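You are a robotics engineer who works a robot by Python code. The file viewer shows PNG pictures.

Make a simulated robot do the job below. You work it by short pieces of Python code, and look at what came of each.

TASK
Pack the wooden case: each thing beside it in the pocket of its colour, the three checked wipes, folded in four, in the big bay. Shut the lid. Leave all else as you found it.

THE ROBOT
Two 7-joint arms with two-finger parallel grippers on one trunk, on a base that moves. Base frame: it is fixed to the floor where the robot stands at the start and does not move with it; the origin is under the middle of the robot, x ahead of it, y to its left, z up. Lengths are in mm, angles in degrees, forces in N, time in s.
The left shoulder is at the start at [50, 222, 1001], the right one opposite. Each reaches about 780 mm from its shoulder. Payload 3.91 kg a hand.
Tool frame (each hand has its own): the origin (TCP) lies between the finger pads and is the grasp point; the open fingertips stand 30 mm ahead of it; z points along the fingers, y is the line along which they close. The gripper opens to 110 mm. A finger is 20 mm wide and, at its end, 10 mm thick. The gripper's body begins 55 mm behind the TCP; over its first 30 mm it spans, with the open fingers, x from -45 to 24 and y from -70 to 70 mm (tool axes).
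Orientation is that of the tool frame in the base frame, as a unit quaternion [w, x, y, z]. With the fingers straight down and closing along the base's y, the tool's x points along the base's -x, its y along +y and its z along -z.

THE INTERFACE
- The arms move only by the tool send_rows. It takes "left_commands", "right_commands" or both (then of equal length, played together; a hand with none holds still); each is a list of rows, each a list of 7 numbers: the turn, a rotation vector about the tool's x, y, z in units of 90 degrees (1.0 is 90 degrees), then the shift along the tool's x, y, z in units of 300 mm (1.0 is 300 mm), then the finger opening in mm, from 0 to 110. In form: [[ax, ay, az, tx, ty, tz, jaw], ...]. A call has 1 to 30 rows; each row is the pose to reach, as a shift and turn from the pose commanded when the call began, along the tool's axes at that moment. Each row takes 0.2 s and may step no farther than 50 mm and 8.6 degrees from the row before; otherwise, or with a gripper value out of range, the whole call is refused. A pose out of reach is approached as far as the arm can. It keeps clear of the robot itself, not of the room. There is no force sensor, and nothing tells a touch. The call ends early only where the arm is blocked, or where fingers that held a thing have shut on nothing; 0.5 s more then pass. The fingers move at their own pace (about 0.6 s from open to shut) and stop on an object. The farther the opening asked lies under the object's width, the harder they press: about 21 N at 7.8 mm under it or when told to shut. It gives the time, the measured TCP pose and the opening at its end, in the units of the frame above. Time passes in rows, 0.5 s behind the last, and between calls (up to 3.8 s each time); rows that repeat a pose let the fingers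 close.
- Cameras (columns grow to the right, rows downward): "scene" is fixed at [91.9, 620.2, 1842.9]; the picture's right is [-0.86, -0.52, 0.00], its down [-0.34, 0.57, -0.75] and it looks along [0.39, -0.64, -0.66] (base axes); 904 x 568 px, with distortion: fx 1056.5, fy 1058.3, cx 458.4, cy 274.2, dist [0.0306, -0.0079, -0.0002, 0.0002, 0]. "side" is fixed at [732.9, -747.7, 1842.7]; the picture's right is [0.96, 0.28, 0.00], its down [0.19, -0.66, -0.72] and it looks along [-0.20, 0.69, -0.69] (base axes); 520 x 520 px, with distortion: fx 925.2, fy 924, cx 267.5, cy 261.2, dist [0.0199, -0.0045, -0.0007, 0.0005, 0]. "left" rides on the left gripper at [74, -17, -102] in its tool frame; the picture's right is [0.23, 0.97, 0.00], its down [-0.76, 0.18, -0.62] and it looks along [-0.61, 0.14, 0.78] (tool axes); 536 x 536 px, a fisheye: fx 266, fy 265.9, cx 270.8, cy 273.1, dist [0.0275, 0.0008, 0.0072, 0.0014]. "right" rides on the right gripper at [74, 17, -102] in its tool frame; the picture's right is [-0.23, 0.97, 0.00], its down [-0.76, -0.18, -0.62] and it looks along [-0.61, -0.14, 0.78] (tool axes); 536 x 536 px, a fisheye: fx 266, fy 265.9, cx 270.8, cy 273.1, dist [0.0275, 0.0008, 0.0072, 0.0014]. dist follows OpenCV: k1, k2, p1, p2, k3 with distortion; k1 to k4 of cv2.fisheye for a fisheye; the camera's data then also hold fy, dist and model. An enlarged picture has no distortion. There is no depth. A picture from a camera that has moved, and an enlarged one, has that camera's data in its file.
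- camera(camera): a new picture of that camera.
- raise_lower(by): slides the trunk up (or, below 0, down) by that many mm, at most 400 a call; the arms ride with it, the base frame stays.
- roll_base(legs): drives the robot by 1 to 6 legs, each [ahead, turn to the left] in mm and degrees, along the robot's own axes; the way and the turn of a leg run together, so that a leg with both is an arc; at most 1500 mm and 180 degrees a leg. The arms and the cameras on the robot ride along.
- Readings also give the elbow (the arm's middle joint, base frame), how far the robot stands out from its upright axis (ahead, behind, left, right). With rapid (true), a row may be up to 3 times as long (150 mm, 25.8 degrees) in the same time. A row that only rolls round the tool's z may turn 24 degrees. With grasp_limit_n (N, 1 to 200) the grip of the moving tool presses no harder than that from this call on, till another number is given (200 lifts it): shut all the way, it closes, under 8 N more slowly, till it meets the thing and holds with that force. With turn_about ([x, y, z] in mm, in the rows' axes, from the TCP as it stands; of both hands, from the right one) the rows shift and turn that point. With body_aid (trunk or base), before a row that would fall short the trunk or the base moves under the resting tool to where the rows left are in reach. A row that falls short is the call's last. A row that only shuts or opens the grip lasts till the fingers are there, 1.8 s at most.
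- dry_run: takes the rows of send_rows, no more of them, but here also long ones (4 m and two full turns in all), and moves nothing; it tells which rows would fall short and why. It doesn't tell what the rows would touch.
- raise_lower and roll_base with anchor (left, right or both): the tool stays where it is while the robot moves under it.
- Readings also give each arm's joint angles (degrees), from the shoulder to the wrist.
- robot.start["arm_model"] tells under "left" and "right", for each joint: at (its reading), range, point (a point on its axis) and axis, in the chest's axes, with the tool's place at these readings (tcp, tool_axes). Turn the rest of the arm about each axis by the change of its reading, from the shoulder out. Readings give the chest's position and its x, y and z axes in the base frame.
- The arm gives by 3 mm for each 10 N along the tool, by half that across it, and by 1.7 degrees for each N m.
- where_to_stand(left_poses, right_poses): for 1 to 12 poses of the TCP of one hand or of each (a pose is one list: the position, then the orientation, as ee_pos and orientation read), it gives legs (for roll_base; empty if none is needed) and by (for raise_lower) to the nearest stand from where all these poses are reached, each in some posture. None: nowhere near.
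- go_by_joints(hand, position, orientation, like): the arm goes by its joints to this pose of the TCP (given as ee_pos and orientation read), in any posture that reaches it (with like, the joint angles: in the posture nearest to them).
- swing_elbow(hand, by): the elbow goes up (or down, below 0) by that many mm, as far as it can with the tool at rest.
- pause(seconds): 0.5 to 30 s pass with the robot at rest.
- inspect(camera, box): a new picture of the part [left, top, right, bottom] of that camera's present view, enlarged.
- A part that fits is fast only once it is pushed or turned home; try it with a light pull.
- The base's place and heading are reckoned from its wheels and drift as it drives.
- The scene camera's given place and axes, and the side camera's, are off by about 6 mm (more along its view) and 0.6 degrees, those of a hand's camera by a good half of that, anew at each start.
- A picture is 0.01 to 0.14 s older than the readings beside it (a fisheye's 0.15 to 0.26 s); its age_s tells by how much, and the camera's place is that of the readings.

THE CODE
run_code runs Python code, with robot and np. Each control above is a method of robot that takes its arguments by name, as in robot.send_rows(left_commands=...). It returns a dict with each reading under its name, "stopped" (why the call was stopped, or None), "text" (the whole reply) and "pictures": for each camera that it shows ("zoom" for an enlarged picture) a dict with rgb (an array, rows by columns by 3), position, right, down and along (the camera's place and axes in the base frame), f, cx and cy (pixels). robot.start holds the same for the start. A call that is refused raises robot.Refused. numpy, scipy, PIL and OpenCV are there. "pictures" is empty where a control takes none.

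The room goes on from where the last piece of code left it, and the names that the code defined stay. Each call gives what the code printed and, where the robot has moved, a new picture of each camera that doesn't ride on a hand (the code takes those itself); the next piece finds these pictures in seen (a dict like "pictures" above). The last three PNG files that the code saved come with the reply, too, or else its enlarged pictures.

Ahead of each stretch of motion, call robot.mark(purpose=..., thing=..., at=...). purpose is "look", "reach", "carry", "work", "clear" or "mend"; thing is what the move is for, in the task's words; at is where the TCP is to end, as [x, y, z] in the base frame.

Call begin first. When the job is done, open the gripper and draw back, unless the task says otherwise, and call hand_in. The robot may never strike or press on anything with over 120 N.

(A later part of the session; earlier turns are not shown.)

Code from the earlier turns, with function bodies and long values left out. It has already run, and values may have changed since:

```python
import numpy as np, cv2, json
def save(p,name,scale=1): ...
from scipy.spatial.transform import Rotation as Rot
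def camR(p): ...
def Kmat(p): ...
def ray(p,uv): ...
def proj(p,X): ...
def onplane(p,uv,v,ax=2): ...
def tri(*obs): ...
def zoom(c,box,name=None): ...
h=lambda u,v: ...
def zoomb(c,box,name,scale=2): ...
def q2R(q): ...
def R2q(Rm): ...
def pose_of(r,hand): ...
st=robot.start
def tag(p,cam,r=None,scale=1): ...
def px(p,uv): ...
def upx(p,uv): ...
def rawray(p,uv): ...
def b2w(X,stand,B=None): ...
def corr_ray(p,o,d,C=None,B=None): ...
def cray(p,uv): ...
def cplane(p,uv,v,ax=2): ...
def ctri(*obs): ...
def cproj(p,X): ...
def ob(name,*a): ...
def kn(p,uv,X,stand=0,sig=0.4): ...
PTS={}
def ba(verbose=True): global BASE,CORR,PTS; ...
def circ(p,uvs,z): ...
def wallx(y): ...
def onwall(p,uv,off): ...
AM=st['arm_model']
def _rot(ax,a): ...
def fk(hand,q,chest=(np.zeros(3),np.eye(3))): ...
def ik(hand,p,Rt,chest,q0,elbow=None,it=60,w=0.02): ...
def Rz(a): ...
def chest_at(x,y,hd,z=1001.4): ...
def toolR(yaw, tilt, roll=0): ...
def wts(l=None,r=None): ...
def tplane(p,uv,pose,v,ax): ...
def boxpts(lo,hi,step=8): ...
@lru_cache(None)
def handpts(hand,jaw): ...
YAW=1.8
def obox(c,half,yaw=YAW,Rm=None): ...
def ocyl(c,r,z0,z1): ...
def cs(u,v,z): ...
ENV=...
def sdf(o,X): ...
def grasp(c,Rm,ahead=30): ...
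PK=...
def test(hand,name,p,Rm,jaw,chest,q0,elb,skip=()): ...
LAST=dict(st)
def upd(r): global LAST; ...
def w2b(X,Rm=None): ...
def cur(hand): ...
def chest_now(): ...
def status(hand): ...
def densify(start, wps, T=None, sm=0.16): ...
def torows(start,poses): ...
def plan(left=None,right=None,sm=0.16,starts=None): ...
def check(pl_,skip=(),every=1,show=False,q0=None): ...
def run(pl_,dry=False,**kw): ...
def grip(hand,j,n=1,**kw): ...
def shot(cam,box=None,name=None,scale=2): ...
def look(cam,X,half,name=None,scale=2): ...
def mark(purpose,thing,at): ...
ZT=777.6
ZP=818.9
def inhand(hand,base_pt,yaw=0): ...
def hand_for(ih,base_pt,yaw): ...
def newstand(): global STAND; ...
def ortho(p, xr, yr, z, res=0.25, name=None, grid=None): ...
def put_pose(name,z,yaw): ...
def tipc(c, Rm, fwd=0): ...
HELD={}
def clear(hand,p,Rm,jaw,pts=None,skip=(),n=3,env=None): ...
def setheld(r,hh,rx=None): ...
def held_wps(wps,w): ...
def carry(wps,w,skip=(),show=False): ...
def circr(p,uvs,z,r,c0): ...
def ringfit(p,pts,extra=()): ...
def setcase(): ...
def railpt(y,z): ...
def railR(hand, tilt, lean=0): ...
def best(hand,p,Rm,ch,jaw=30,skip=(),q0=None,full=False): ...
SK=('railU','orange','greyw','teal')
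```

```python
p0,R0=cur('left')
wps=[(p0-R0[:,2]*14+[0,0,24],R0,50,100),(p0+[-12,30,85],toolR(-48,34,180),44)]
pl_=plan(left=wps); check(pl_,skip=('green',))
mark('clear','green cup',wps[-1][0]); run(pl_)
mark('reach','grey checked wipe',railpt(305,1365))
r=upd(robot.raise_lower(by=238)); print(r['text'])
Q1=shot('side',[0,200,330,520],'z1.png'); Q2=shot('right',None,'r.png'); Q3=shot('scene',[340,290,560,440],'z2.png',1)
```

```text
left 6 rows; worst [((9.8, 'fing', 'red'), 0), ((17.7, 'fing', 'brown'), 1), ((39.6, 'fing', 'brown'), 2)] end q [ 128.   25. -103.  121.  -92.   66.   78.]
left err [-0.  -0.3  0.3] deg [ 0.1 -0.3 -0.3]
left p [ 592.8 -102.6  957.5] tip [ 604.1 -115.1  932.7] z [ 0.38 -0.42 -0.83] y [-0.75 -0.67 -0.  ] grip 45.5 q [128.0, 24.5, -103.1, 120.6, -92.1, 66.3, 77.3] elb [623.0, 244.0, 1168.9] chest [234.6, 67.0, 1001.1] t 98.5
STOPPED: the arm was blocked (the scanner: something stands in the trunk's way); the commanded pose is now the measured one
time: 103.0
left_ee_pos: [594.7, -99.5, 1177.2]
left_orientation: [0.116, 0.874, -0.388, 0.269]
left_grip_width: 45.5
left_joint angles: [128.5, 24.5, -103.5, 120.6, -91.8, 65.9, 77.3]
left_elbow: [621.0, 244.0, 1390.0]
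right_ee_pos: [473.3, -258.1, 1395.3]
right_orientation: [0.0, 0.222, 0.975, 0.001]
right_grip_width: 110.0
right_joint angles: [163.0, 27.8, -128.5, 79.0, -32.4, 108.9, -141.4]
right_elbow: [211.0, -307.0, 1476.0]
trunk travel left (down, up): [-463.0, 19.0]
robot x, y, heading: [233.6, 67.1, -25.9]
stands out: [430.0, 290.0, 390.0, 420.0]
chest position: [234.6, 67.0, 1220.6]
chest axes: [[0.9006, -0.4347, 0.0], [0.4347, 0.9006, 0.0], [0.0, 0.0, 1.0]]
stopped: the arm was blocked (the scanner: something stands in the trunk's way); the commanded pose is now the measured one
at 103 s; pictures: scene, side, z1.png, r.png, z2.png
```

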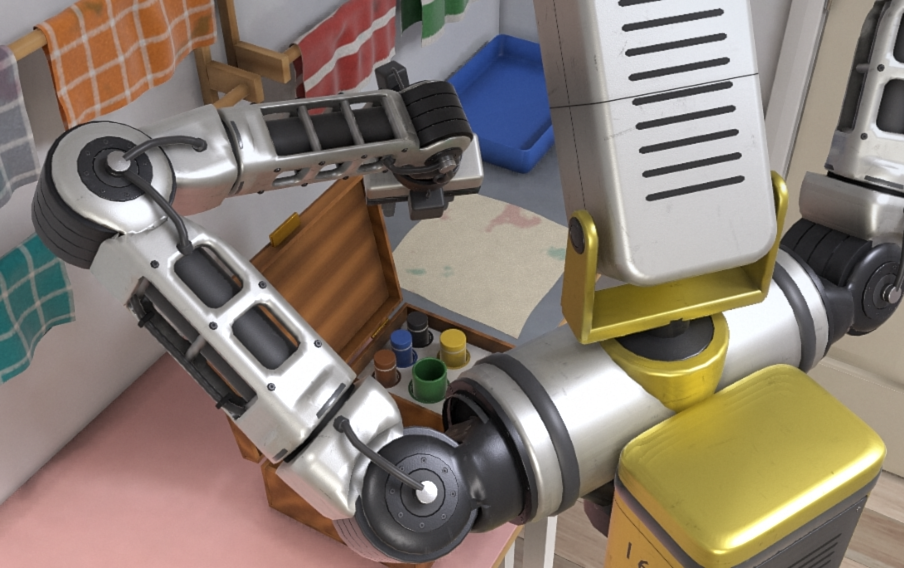

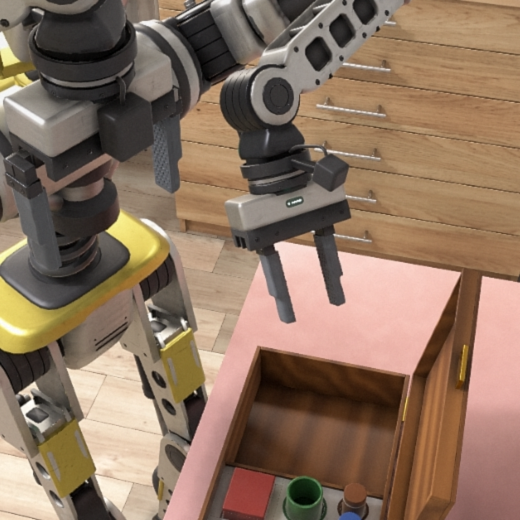

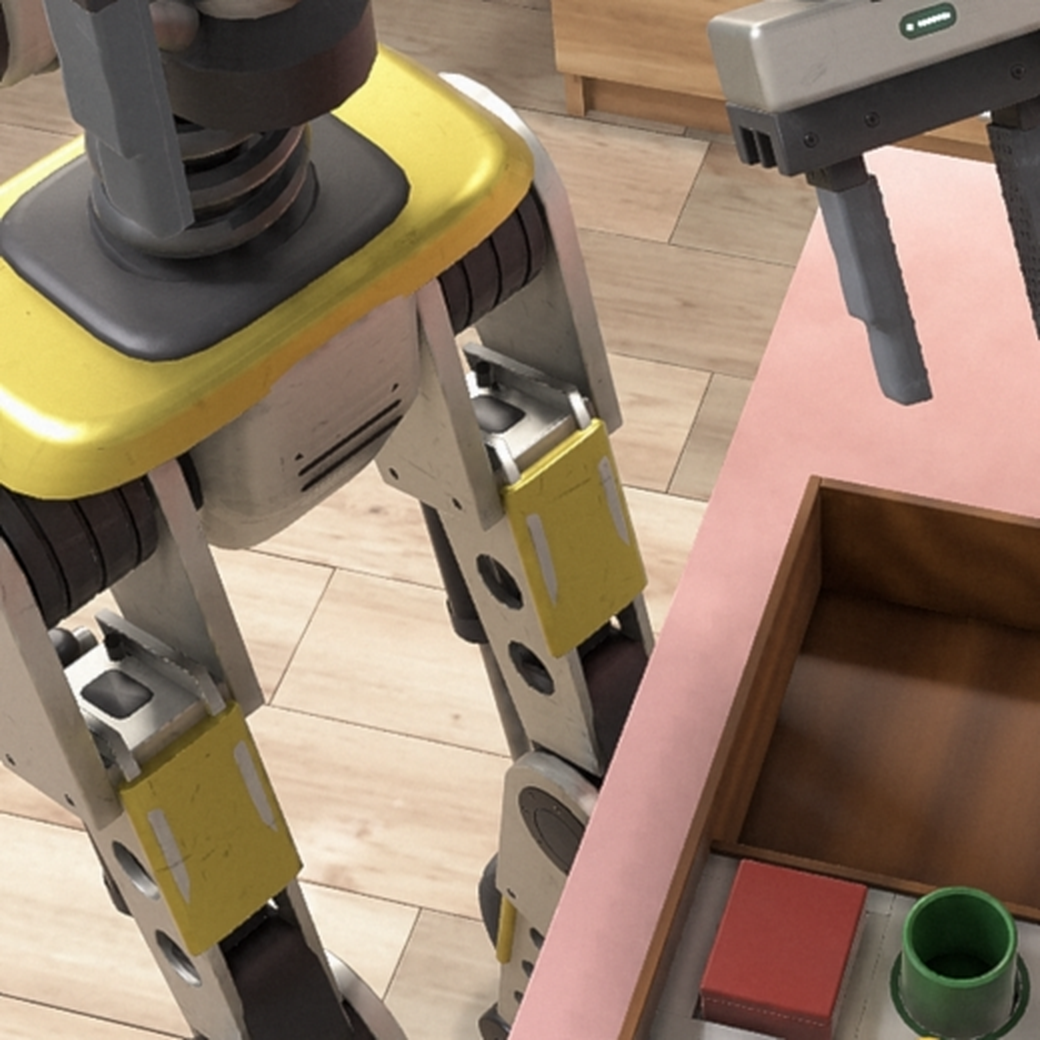

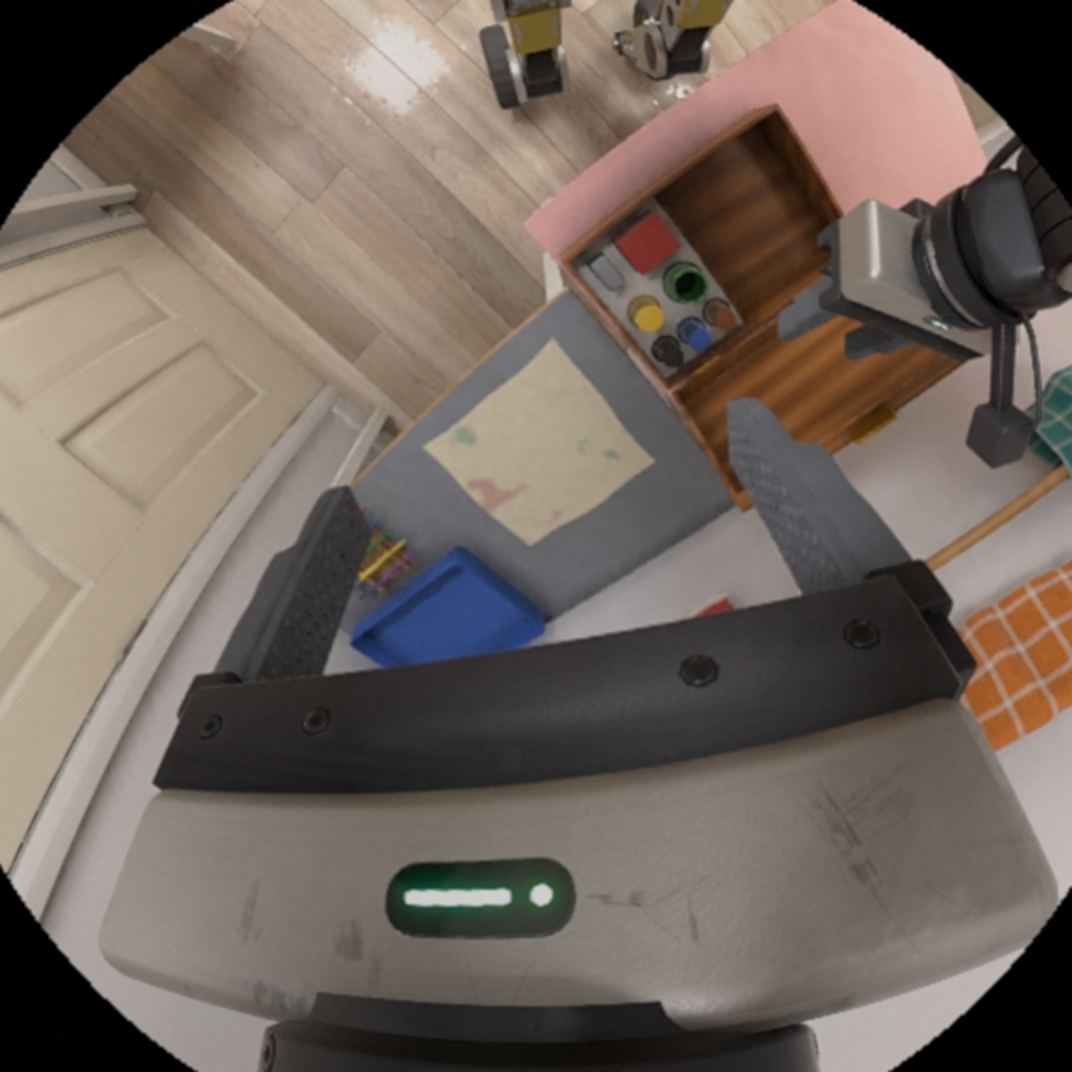

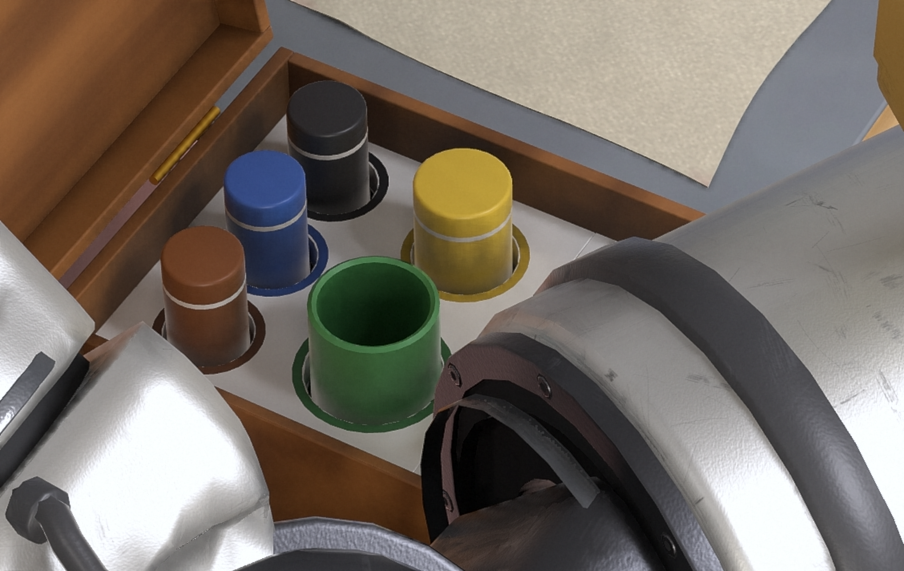

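```python
chp,chR=chest_now()
def lplane(p,uv,v,ax=1):
    o,d=cray(p,uv); o=chR.T@(o-[chp[0],chp[1],0]); d=chR.T@d; X=o+d*(v-o[ax])/d[ax]; return X.round(0),(chR@X+[chp[0],chp[1],0]).round(0)
for n,uv,y in [('L plate top out',(600,420),160),('L plate top in',(505,487),96),('L plate bot out',(648,582),160),('L plate bot in',(555,657),96),('R plate top in',(240,702),-96),('R plate top out',(122,787),-160),('R plate bot in',(302,868),-96),('R plate bot out',(193,955),-160),('L hip plate low out',(622,428),175),('R hip plate low in',(264,702),-80),('L knee hub',(552,820),90),('pelvis front',(415,300),75),('pelvis low',(400,410),60)]:
    print(n,*lplane(Q1,uv,y))
Q4=shot('right',[200,0,380,100],'z1.png')
Q5=shot('left',None,'l.png')
```

```text
L plate top out [ 38. 160. 713.] [339. 194. 713.]
L plate top in [ 34.  96. 712.] [307. 138. 712.]
L plate bot out [ 67. 160. 604.] [365. 181. 604.]
L plate bot in [ 60.  96. 594.] [331. 127. 594.]
R plate top in [ 68. -96. 754.] [253. -49. 754.]
R plate top out [  63. -160.  751.] [ 220. -104.  751.]
R plate bot in [ 90. -96. 642.] [273. -59. 642.]
R plate bot out [  87. -160.  638.] [ 241. -114.  638.]
L hip plate low out [ 37. 175. 694.] [345. 208. 694.]
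R hip plate low in [ 61. -80. 732.] [254. -31. 732.]
L knee hub [ 50.  90. 439.] [319. 126. 439.]
pelvis front [  9.  75. 846.] [275. 131. 846.]
pelvis low [  5.  60. 778.] [265. 119. 778.]
at 103 s; pictures: z1.png, l.png
```

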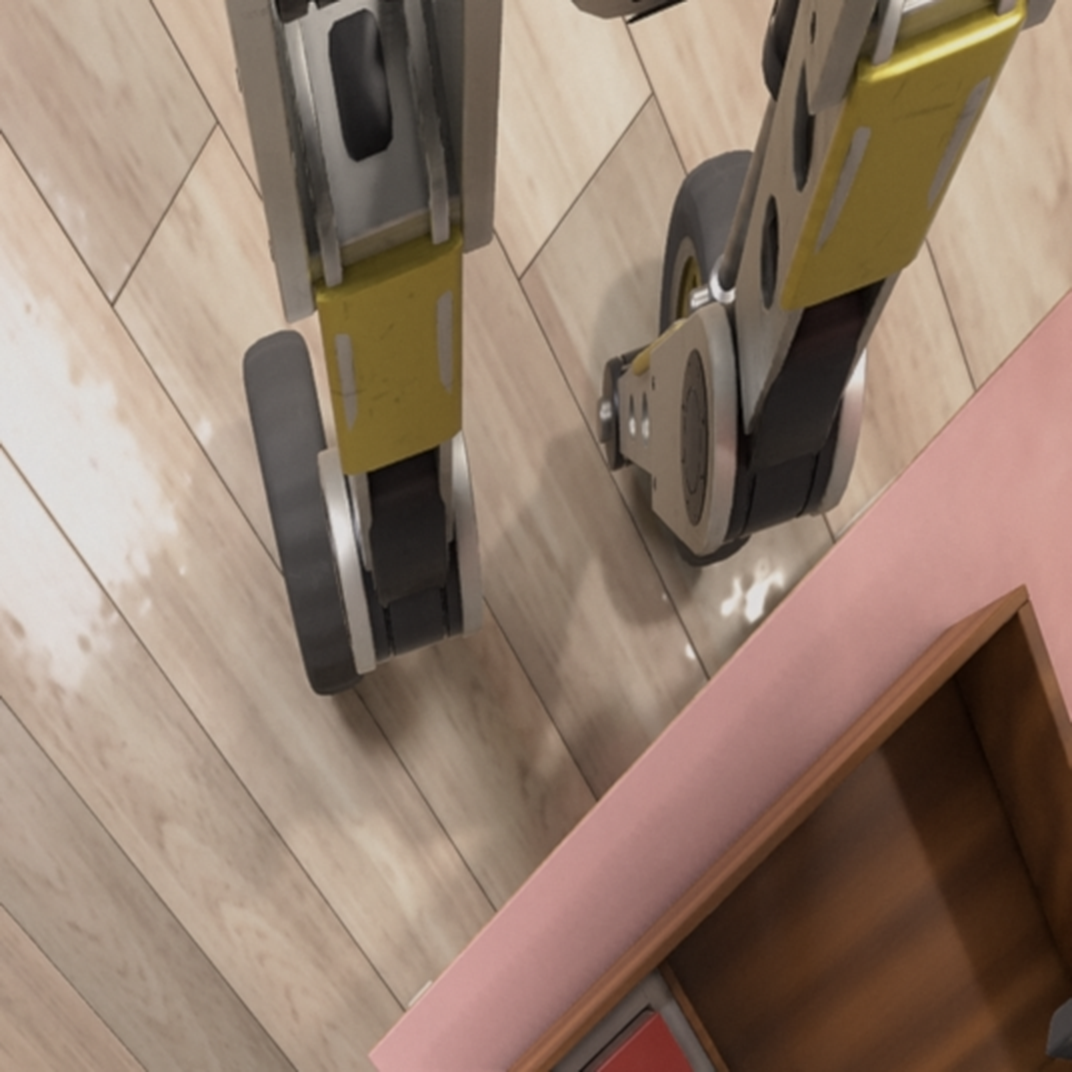

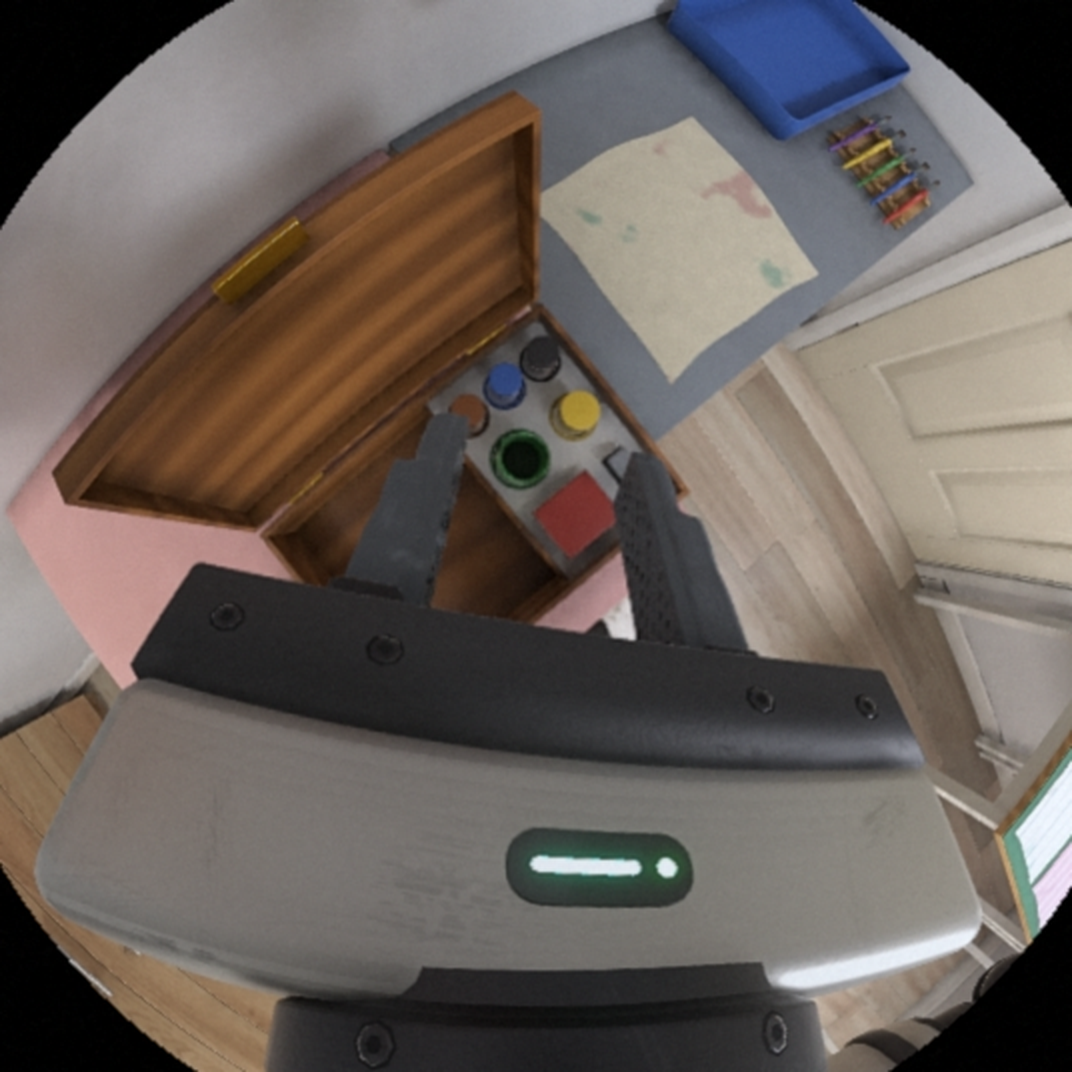

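```python
r=upd(robot.roll_base(legs=[[28,28.5]])); print(r['stopped'],LAST['chest position'],LAST['robot x, y, heading'])
if not r['stopped']:
    r=upd(robot.raise_lower(by=18)); print(r['stopped'],LAST['chest position'],LAST['trunk travel left (down, up)'])
newstand()
Q1=shot('side',[0,200,330,520],'z1.png'); Q4=shot('right',[170,0,400,160],'z2.png'); Q5=shot('right',None,'r.png')
```

```text
None [261.5, 61.2, 1220.6] [261.6, 62.4, 2.4]
None [261.4, 61.0, 1238.2] [-481.0, 2.0]
at 106 s; pictures: scene, side, z1.png, z2.png, r.png
```

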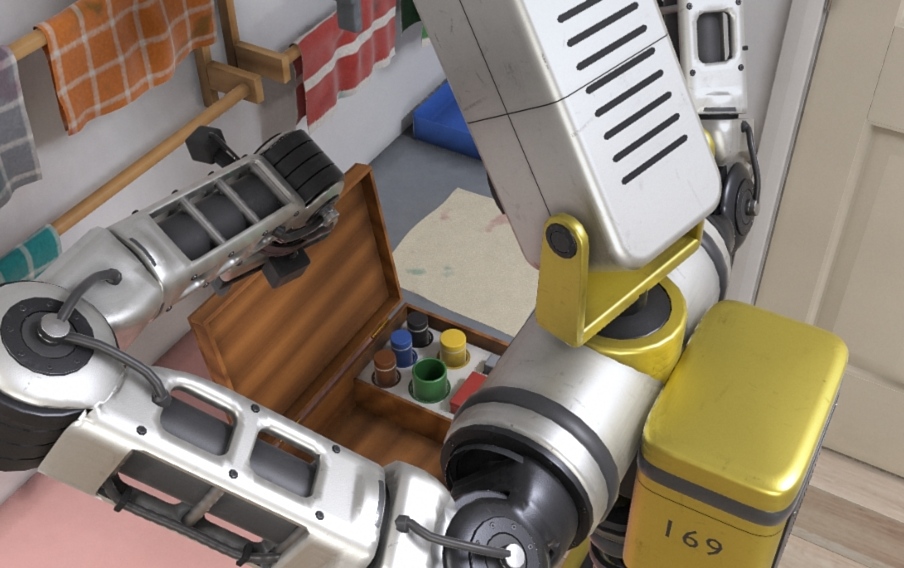

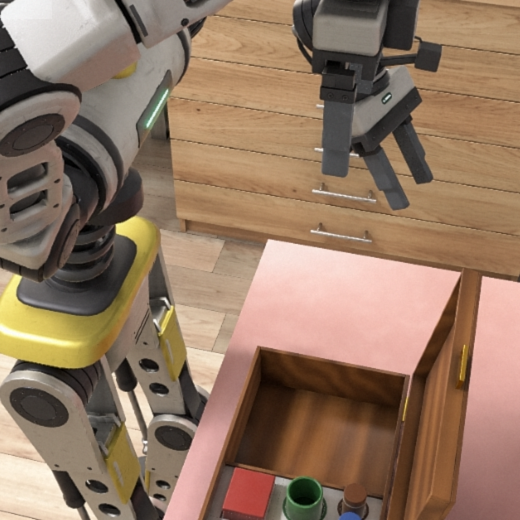

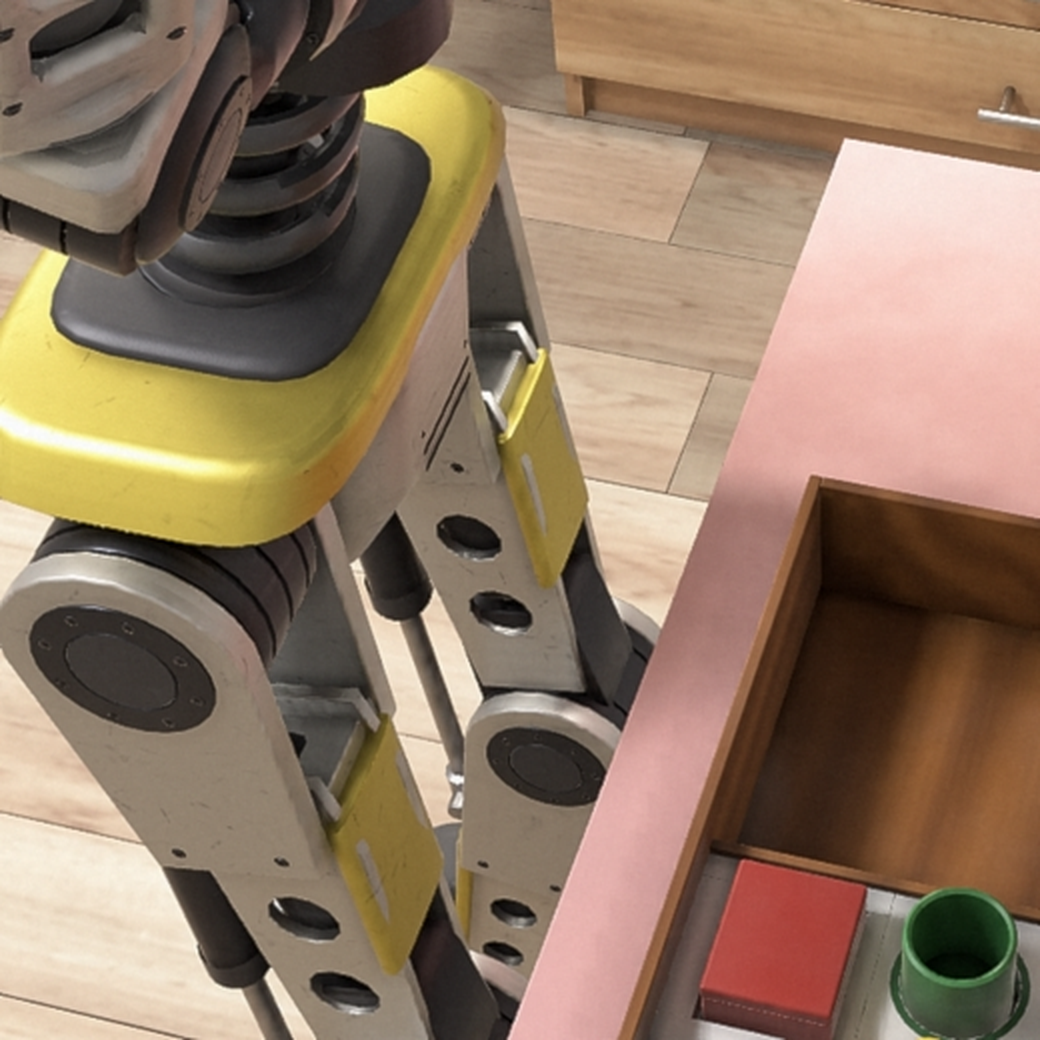

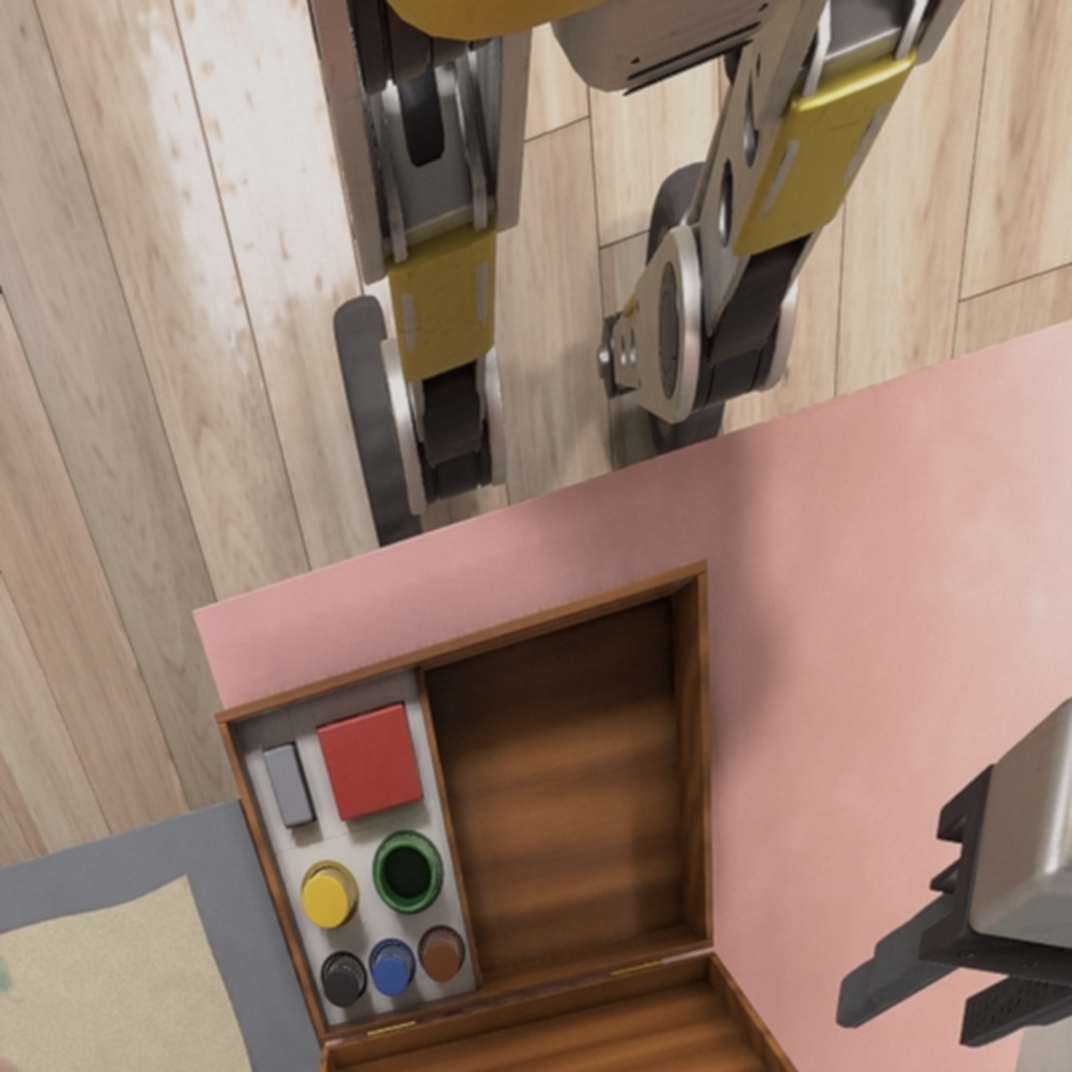

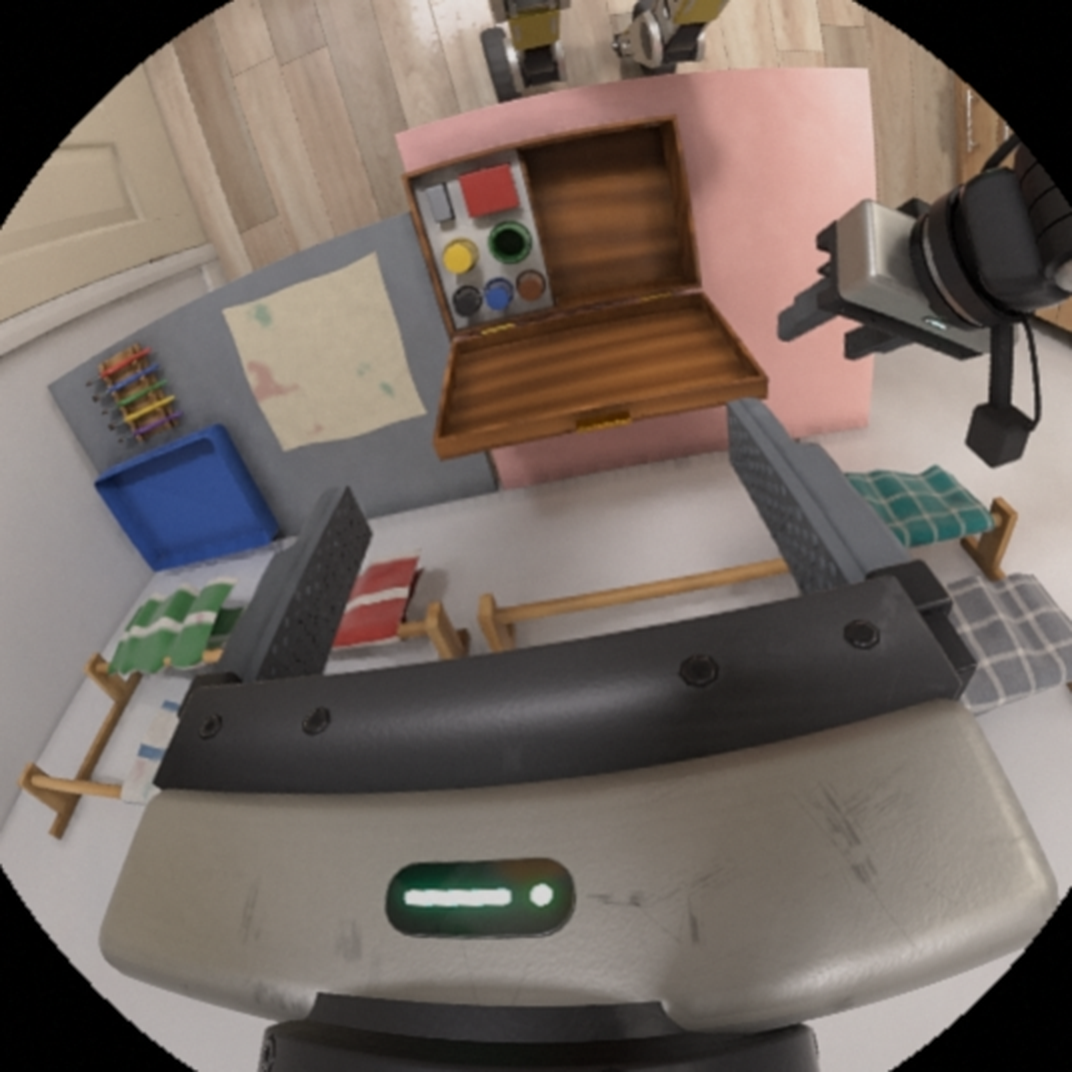

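```python
for n,a,b_ in [('R top out',(330,832),(389,263)),('R top in',(388,717),(495,228)),('R bot out',(395,975),(408,380)),('L top in',(500,437),(793,98)),('L top out',(545,350),(916,52)),('R hip plate',(325,880),(368,283)),('rimFL',(812,477),(706,561))]:
    print(n,ctri((Q1,a),(Q4,b_)))
print('table FR',cplane(Q4,(193,611),ZT),PTS['tabFR'],'edge',cplane(Q4,(1070,322),ZT))
print('wheel R',[cplane(Q4,u,z) for u,z in [((335,310),170),((378,545),170)]])
print('table far corners',cplane(Q5,(868,69),ZT),cplane(Q5,(868,425),ZT),cplane(Q5,(497,490),ZT))
```

```text
R top out (array([311.1, -88.3, 730.7]), [0.2, 0.2])
R top in (array([311.7, -22.4, 730.5]), [0.1, 0.1])
R bot out (array([329.1, -86. , 615.4]), [0.2, 0.2])
L top in (array([303.5, 149.1, 736.8]), [0.8, 0.8])
L top out (array([301.1, 217.7, 730.2]), [0.0, 0.0])
R hip plate (array([ 311.9, -102.9,  714.5]), [0.8, 0.8])
rimFL (array([490.5,  70.1, 855.8]), [0.5, 0.5])
table FR [ 438.07 -258.64  777.6 ] [ 439.68 -257.84  776.28] edge [425.75 303.33 777.6 ]
wheel R [array([ 158.12, -145.05,  170.  ]), array([ 336.43, -145.75,  170.  ])]
table far corners [423.33 369.31 777.6 ] [977.27 381.35 777.6 ] [ 990.89 -258.67  777.6 ]
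at 106 s; pictures: none, as the robot has not moved
```

```python
from scipy.spatial import cKDTree
def pair(c,psi,tilt,s,lean=(0,0),cam=(90,90),ahead=30):
    # c: midpoint of the two fingertip ends; returns TCP poses of left and right
    out=[]
    for sg,ln,cm in ((1,lean[0],cam[0]),(-1,lean[1],cam[1])):
        Rm=toolR(psi,tilt,0)@_rot([1,0,0],np.radians(sg*ln))@Rz(cm)
        out.append((np.array(c,float)+Rz(psi)@[0,sg*s,0]-ahead*Rm[:,2],Rm))
    return out
def armpts(hand,p,Rm,jaw,pts):
    X=[(np.vstack(list(handpts(hand,round(jaw)).values()))@Rm.T+p,0),(np.array([p+Rm[:,2]*z for z in (-135,-160)]),40),(np.array([p-Rm[:,2]*190]),52)]
    if pts is not None: X+=[(np.linspace(pts[5],pts[3],10),44)]
    return X
def hh(a,b_):
    return round(min(cKDTree(X).query(Y)[0].min()-r1-r2 for X,r1 in a for Y,r2 in b_),0)
def testpair(nm,PP,ch,jaw=30,skip=(),q0=(None,None)):
    res=[]
    for hand,(p,Rm),qq in zip(('left','right'),PP,q0):
        q,e,pts=best(hand,p,Rm,ch,q0=qq,full=True); res.append(armpts(hand,p,Rm,jaw,pts))
        print(nm if hand=='left' else ' '*len(nm),hand[0],'e%.0f d%.0f'%(e,np.linalg.norm(pts[5]-pts[1])),q.round(0),pts[3].round(0),clear(hand,p,Rm,jaw,pts,skip,n=1),('hh',hh(*res)) if hand=='right' else '')
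ch=chest_at(346,65,2.4,1238)
SKW=('orange','greyw','teal')
testpair('grey',pair(railpt(208,1337),YAW,26,96,(0,15)),ch,36,SKW+('railU',))
testpair('orange',pair(railpt(-63,1337),YAW,26,96,(15,8)),ch,36,SKW+('railU',))
testpair('teal',pair(railpt(224,1137),YAW,27,96,(0,10)),ch,36,SKW+('railL',))
for psi in (-88,-60):
  testpair('lay0 %d'%psi,pair((680,135,905),psi,10,96,(0,10)),ch,4,('greyw',))
  testpair('lay1 %d'%psi,pair((680,270,786),psi,30,96,(0,10)),ch,4,('greyw','table'))
testpair('pinch',pair((570,210,779),YAW,10,50,(14,14),(90,-90)),ch,36,('table',))
testpair('hang',pair(cs(-55,66,1020),YAW,10,50,(14,14),(90,-90)),ch,4)
testpair('turn',pair(cs(60,66,900),YAW,15,50,(14,14),(90,-90)),ch,4)
testpair('end',pair(cs(-52,66,795),YAW,12,50,(14,14),(90,-90)),ch,16,('cfloor','table'))
```

```text
grey l e0 d517 [ 141.   27. -121.   64.  -62.   83.  119.] [ 562.  417. 1442.] [(45.7, 'fing', 'brk4')] 
     r e0 d547 [124.   4. -90.  50. -74.  85. -43.] [ 652. -148. 1406.] [(48.0, 'fing', 'wall')] ('hh', np.float64(82.0))
orange l e0 d559 [124.  -2. -90.  43. -74.  85. 135.] [ 633.  270. 1405.] [(48.0, 'fing', 'wall')] 
       r e0 d515 [124.  38. -88.  65. -80.  95. -61.] [ 615. -314. 1377.] [(38.7, 'fing', 'brk3')] ('hh', np.float64(95.0))
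teal l e0 d430 [ 119.   45. -113.   93.  -90.   68.  138.] [ 578.  494. 1340.] [(29.1, 'drum', 'brk4')] 
     r e0 d484 [  92.    9.  -75.   77. -112.   85.  -26.] [ 703. -169. 1254.] [(31.7, 'drum', 'railU')] ('hh', np.float64(70.0))
lay0 -88 l e0 d420 [  72.   29.  -89.   96. -102.   75.   67.] [ 638.  428. 1157.] [(10.5, 'cam', 'teal')] 
         r e0 d371 [  88.  -12. -113.  109. -102.   84.  124.] [ 688.  -61. 1221.] [(67.5, 'fing', 'cL')] ('hh', np.float64(70.0))
lay1 -88 l e0 d475 [ 35.  44. -56.  80. -95.  63.  17.] [ 518.  490. 1061.] [(67.7, 'drum', 'teal')] 
         r e193 d559 [  30.  -23.  -89.   43. -163.  114.   82.] [ 535.  -15. 1009.] [(61.7, 'fore', 'cL')] ('hh', np.float64(21.0))
lay0 -60 l e0 d383 [  72.   39.  -90.  106. -108.   73.   96.] [ 612.  469. 1161.] [(42.2, 'cam', 'teal')] 
         r e0 d315 [  88.   -1. -115.  123. -114.   82.  100.] [ 701. -121. 1219.] [(49.1, 'fing', 'cL')] ('hh', np.float64(70.0))
lay1 -60 l e0 d433 [  24.   55.  -52.   93. -104.   48.   48.] [ 463.  528. 1077.] [(134.4, 'drum', 'teal')] 
         r e64 d531 [  33.  -23.  -99.   58. -164.  106.   63.] [ 542.  -15. 1013.] [(86.7, 'fore', 'cL')] ('hh', np.float64(70.0))
pinch l e2 d288 [  72.   57. -139.  129. -164.   43. -164.] [ 538.  537. 1170.] [(165.0, 'body', 'cL')] 
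      r e0 d383 [  65.   -1. -124.  106. -143.   63. -142.] [ 670. -123. 1104.] [(17.0, 'cam', 'cL')] ('hh', np.float64(57.0))
hang l e0 d239 [ 131.   -4. -110.  140.  -99.   44. -125.] [ 616.  262. 1426.] [(160.1, 'body', 'lidT')] 
     r e133 d219 [  15.   50.  -23.  144. -112.  112.  172.] [ 485. -374. 1051.] [(129.2, 'fore', 'lidT')] ('hh', np.float64(57.0))
turn l e0 d324 [  89.   10. -117.  121. -128.   62. -149.] [ 681.  337. 1223.] [(34.8, 'body', 'lidL')] 
     r e0 d244 [  25.   56.  -55.  139. -137.   79.  158.] [ 502. -389. 1080.] [(50.4, 'fing', 'brown')] ('hh', np.float64(57.0))
end l e0 d333 [  64.    5. -125.  119. -152.   71. -138.] [ 648.  312. 1096.] [(6.3, 'body', 'cF')] 
    r e14 d257 [  19.   60.  -85.  136. -164.   63.  172.] [ 472. -400. 1082.] [(6.3, 'body', 'cF')] ('hh', np.float64(57.0))
at 106 s; pictures: none, as the robot has not moved
```

```python
def ikn(hand,p,Rt,chest,q0,k=0.06):
    # min-norm step plus a mild push away from the joint stops
    Rg_=AM[hand]['Rg']; q=np.array(q0,float)
    for it in range(14):
        t,Rm,pts,axs=fk(hand,q,chest)
        e=np.r_[(p-t),200*Rot.from_matrix(Rt@Rm.T).as_rotvec()]
        J=np.vstack([np.cross(axs,t-pts).T,200*axs.T])
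        if it>3 and np.linalg.norm(e)<0.1: break
        act=np.ones(7)
        for rep in range(2):
            Ja=J*act; dq=np.degrees(np.linalg.solve(Ja.T@Ja+20*np.eye(7),Ja.T@e))
            hit=((q+dq<Rg_[:,0])|(q+dq>Rg_[:,1]))
            if not hit.any(): break
            act[hit]=0
        if it<2:
            nv=np.linalg.svd(J)[2][-1]; mg_lo=q-Rg_[:,0]; mg_hi=Rg_[:,1]-q
            g=np.maximum(0,30-mg_lo)-np.maximum(0,30-mg_hi)
            dq=dq+nv*(nv@g)*k*2
        dq*=min(1,15/(np.abs(dq).max()+1e-9)); q=np.clip(q+dq,Rg_[:,0],Rg_[:,1])
    t,Rm,pts,axs=fk(hand,q,chest)
    return q,np.linalg.norm(np.r_[(p-t),200*Rot.from_matrix(Rt@Rm.T).as_rotvec()]),pts
def pair2(c,psi,s,tl=(0,0),tr=(0,0),cam=(90,-90),dz=0):
    out=[]
    for sg,(tilt,ln),cm in ((1,tl,cam[0]),(-1,tr,cam[1])):
        Rm=toolR(psi,tilt,0)@_rot([1,0,0],np.radians(sg*ln))@Rz(cm)
        out.append((np.array(c,float)+Rz(psi)@[0,sg*s,0]-30*Rm[:,2],Rm))
    return out
def K(c,psi,s,tl,tr): return np.r_[c,psi,s,tl,tr].astype(float)
def kpose(k): return pair2(k[:3],k[3],k[4],k[5:7],k[7:9])
def simseq(keys,ch,q0,skip=(),jaw=4,verbose=True,step=45):
    q={'left':np.array(q0[0],float),'right':np.array(q0[1],float)}; tot=[]
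    for (n0,a),(n1,b_) in zip(keys[:-1],keys[1:]):
        Pa,Pb=kpose(a),kpose(b_)
        n=int(max(max(np.linalg.norm(x[0]-y[0])/step,np.degrees(Rot.from_matrix(x[1].T@y[1]).magnitude())/9) for x,y in zip(Pa,Pb)))+1
        W={h_:[0,999,(999,)] for h_ in q}; hhm=999
        for s in np.linspace(0,1,n+1)[1:]:
            PP=kpose(a*(1-s)+b_*s); A=[]
            for h_,(p,Rm) in zip(q,PP):
                q[h_],e,pts=ikn(h_,p,Rm,ch,q[h_]); Rg_=AM[h_]['Rg']; mg=np.minimum(q[h_]-Rg_[:,0],Rg_[:,1]-q[h_]).min()
                W[h_][0]=max(W[h_][0],e); W[h_][1]=min(W[h_][1],mg)
                if verbose: W[h_][2]=min(W[h_][2],clear(h_,p,Rm,jaw,pts,skip,n=1)[0]); A.append(armpts(h_,p,Rm,jaw,pts))
                W[h_+'e']=pts[3]
            if verbose: hhm=min(hhm,hh(*A))
        tot.append((max(W['left'][0],W['right'][0]),min(W['left'][1],W['right'][1])))
        if verbose:
            for h_ in q: print('%-7s'%n1 if h_=='left' else '       ',h_[0],'e%3.0f m%3.0f'%tuple(W[h_][:2]),q[h_].round(0),W[h_+'e'].round(0),W[h_][2],hhm if h_=='right' else '')
    return tot,q
def flip(q): q=np.array(q,float); q[4]+=180 if q[4]<0 else -180; q[5]*=-1; q[6]+=180 if q[6]<0 else -180; return q
def seq_for(psi,E,railc,sgn=1,tl=(10,0),tr=(-20,0)):
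    a=Rz(psi)@[0,1,0]; b_=Rz(psi)@[-1,0,0]; E=np.array([*E,0.]); C=E+a*120
    return [('rail',K(railc,YAW,96,(26,0),(26,15))),('off',K(railc+[-110,0,70],YAW,96,(26,0),(26,15))),('out',K((700,215,1250),-20,96,(15,0),(10,10))),
     ('lay0',K(C-sgn*b_*80+[0,0,900],psi,96,tl,tr)),('lay1',K(C+sgn*b_*70+[0,0,786],psi,96,tl,tr)),('up',K(E+a*40+[0,0,860],psi+55,70,(10,10),(0,10))),
     ('pinch',K(E+[0,0,779],psi+90,50,(10,14),(10,14))),('lift',K(E+a*90+[0,0,1080],psi+80,50,(15,14),(15,14))),('over',K(cs(-20,66,1110),YAW,50,(20,14),(20,14))),('hang',K(cs(-55,66,1015),YAW,50,(15,14),(15,14))),
     ('turn',K(cs(60,66,900),YAW,50,(15,14),(15,14))),('end',K(cs(-52,66,797),YAW,50,(12,14),(12,14)))]
ch=chest_at(346,65,2.4,1238); SKW=('greyw','railU','table','cfloor')
keys=seq_for(-68,(590,190),railpt(208,1337)); PP=kpose(keys[0][1])
q0=[flip(best(h_,p,Rm,ch,full=True)[0]) for h_,(p,Rm) in zip(('left','right'),PP)]; print(q0)
_=simseq(keys,ch,q0,SKW)
```

```text
[array([ 140.64,   27.23, -120.78,   64.45,  118.1 ,  -83.44,  -60.9 ]), array([124.25,   4.4 , -89.72,  50.2 , 105.85, -85.21, -43.24])]
off     l e  0 m 15 [ 155.   35. -117.   77.  121.  -95.  -54.] [ 494.  449. 1466.] (45.0, 'fing', 'brk4') 
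        r e  0 m 22 [136.  10. -85.  65. 112. -93. -30.] [ 611. -177. 1453.] (44.4, 'fing', 'orange') 127.0
out     l e  0 m 15 [ 148.   55. -115.  110.  120.  -89.  -62.] [ 484.  525. 1392.] (97.6, 'fing', 'brk4') 
        r e  0 m 23 [136.  12. -91. 101. 123. -84.  21.] [ 612. -187. 1450.] (114.2, 'fing', 'orange') 119.0
lay0    l e  0 m 25 [  95.   29. -121.   91.   98.  -52. -103.] [ 648.  432. 1253.] (-21.2, 'cam', 'teal') 
        r e  0 m 19 [ 101.    9. -128.  111.   94.  -33.   76.] [ 700. -172. 1283.] (24.5, 'body', 'lidL') 102.0
lay1    l e  0 m 21 [  82.   48. -126.   91.   88.  -39. -118.] [ 585.  508. 1196.] (-10.3, 'cam', 'teal') 
        r e  0 m  6 [  75.  -17. -127.   80.   82.  -37.   84.] [ 667.  -39. 1154.] (28.3, 'drum', 'lidL') 102.0
up      l e  0 m 14 [  80.   65. -119.  130.   56.  -51.  -31.] [ 515.  556. 1204.] (91.9, 'drum', 'teal') 
        r e  0 m  8 [  92.   -2. -125.  112.   69.  -49.   47.] [ 701. -118. 1239.] (48.1, 'fing', 'cL') 83.0
pinch   l e  0 m 11 [  49.   56. -115.  131.   13.  -59.   29.] [ 508.  532. 1114.] (129.4, 'body', 'cL') 
        r e  0 m 13 [  80.   -2. -134.  104.   47.  -41.   21.] [ 694. -117. 1175.] (-0.9, 'body', 'cL') 57.0
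lift    l e 30 m  2 [ 136.   69. -126.  142.   96.  -67.  -13.] [ 468.  564. 1319.] (143.3, 'body', 'cL') 
        r e  0 m 17 [ 115.    8. -102.  112.   94.  -60.    4.] [ 676. -165. 1362.] (26.3, 'body', 'cL') 57.0
over    l e 25 m  1 [137.   8. -97. 138.  97. -57.  39.] [ 591.  317. 1453.] (130.6, 'fing', 'lidT') 
        r e 75 m  3 [ 129.   55. -100.  141.  116.  -77.   -9.] [ 561. -381. 1354.] (79.0, 'fing', 'lidT') 57.0
hang    l e  0 m  3 [ 128.   -7. -109.  141.   74.  -51.   62.] [ 623.  246. 1414.] (157.6, 'fing', 'cL') 
        r e102 m  3 [ 105.   52. -108.  141.   96.  -70.   -6.] [ 609. -368. 1282.] (152.1, 'fore', 'latch') 57.0
turn    l e  0 m  6 [ 109.   -4. -133.  121.   54.  -41.   50.] [ 673.  266. 1319.] (34.8, 'body', 'lidL') 
        r e 79 m  3 [  79.   59. -113.  139.   45.  -59.    0.] [ 579. -394. 1197.] (50.4, 'fing', 'brown') 57.0
end     l e  0 m  9 [  79.   -8. -138.  119.   32.  -61.   61.] [ 673.  247. 1167.] (8.3, 'body', 'cF') 
        r e  0 m  4 [  53.   56. -122.  136.   10.  -59.   16.] [ 554. -385. 1120.] (8.3, 'body', 'cF') 57.0
at 106 s; pictures: none, as the robot has not moved
```

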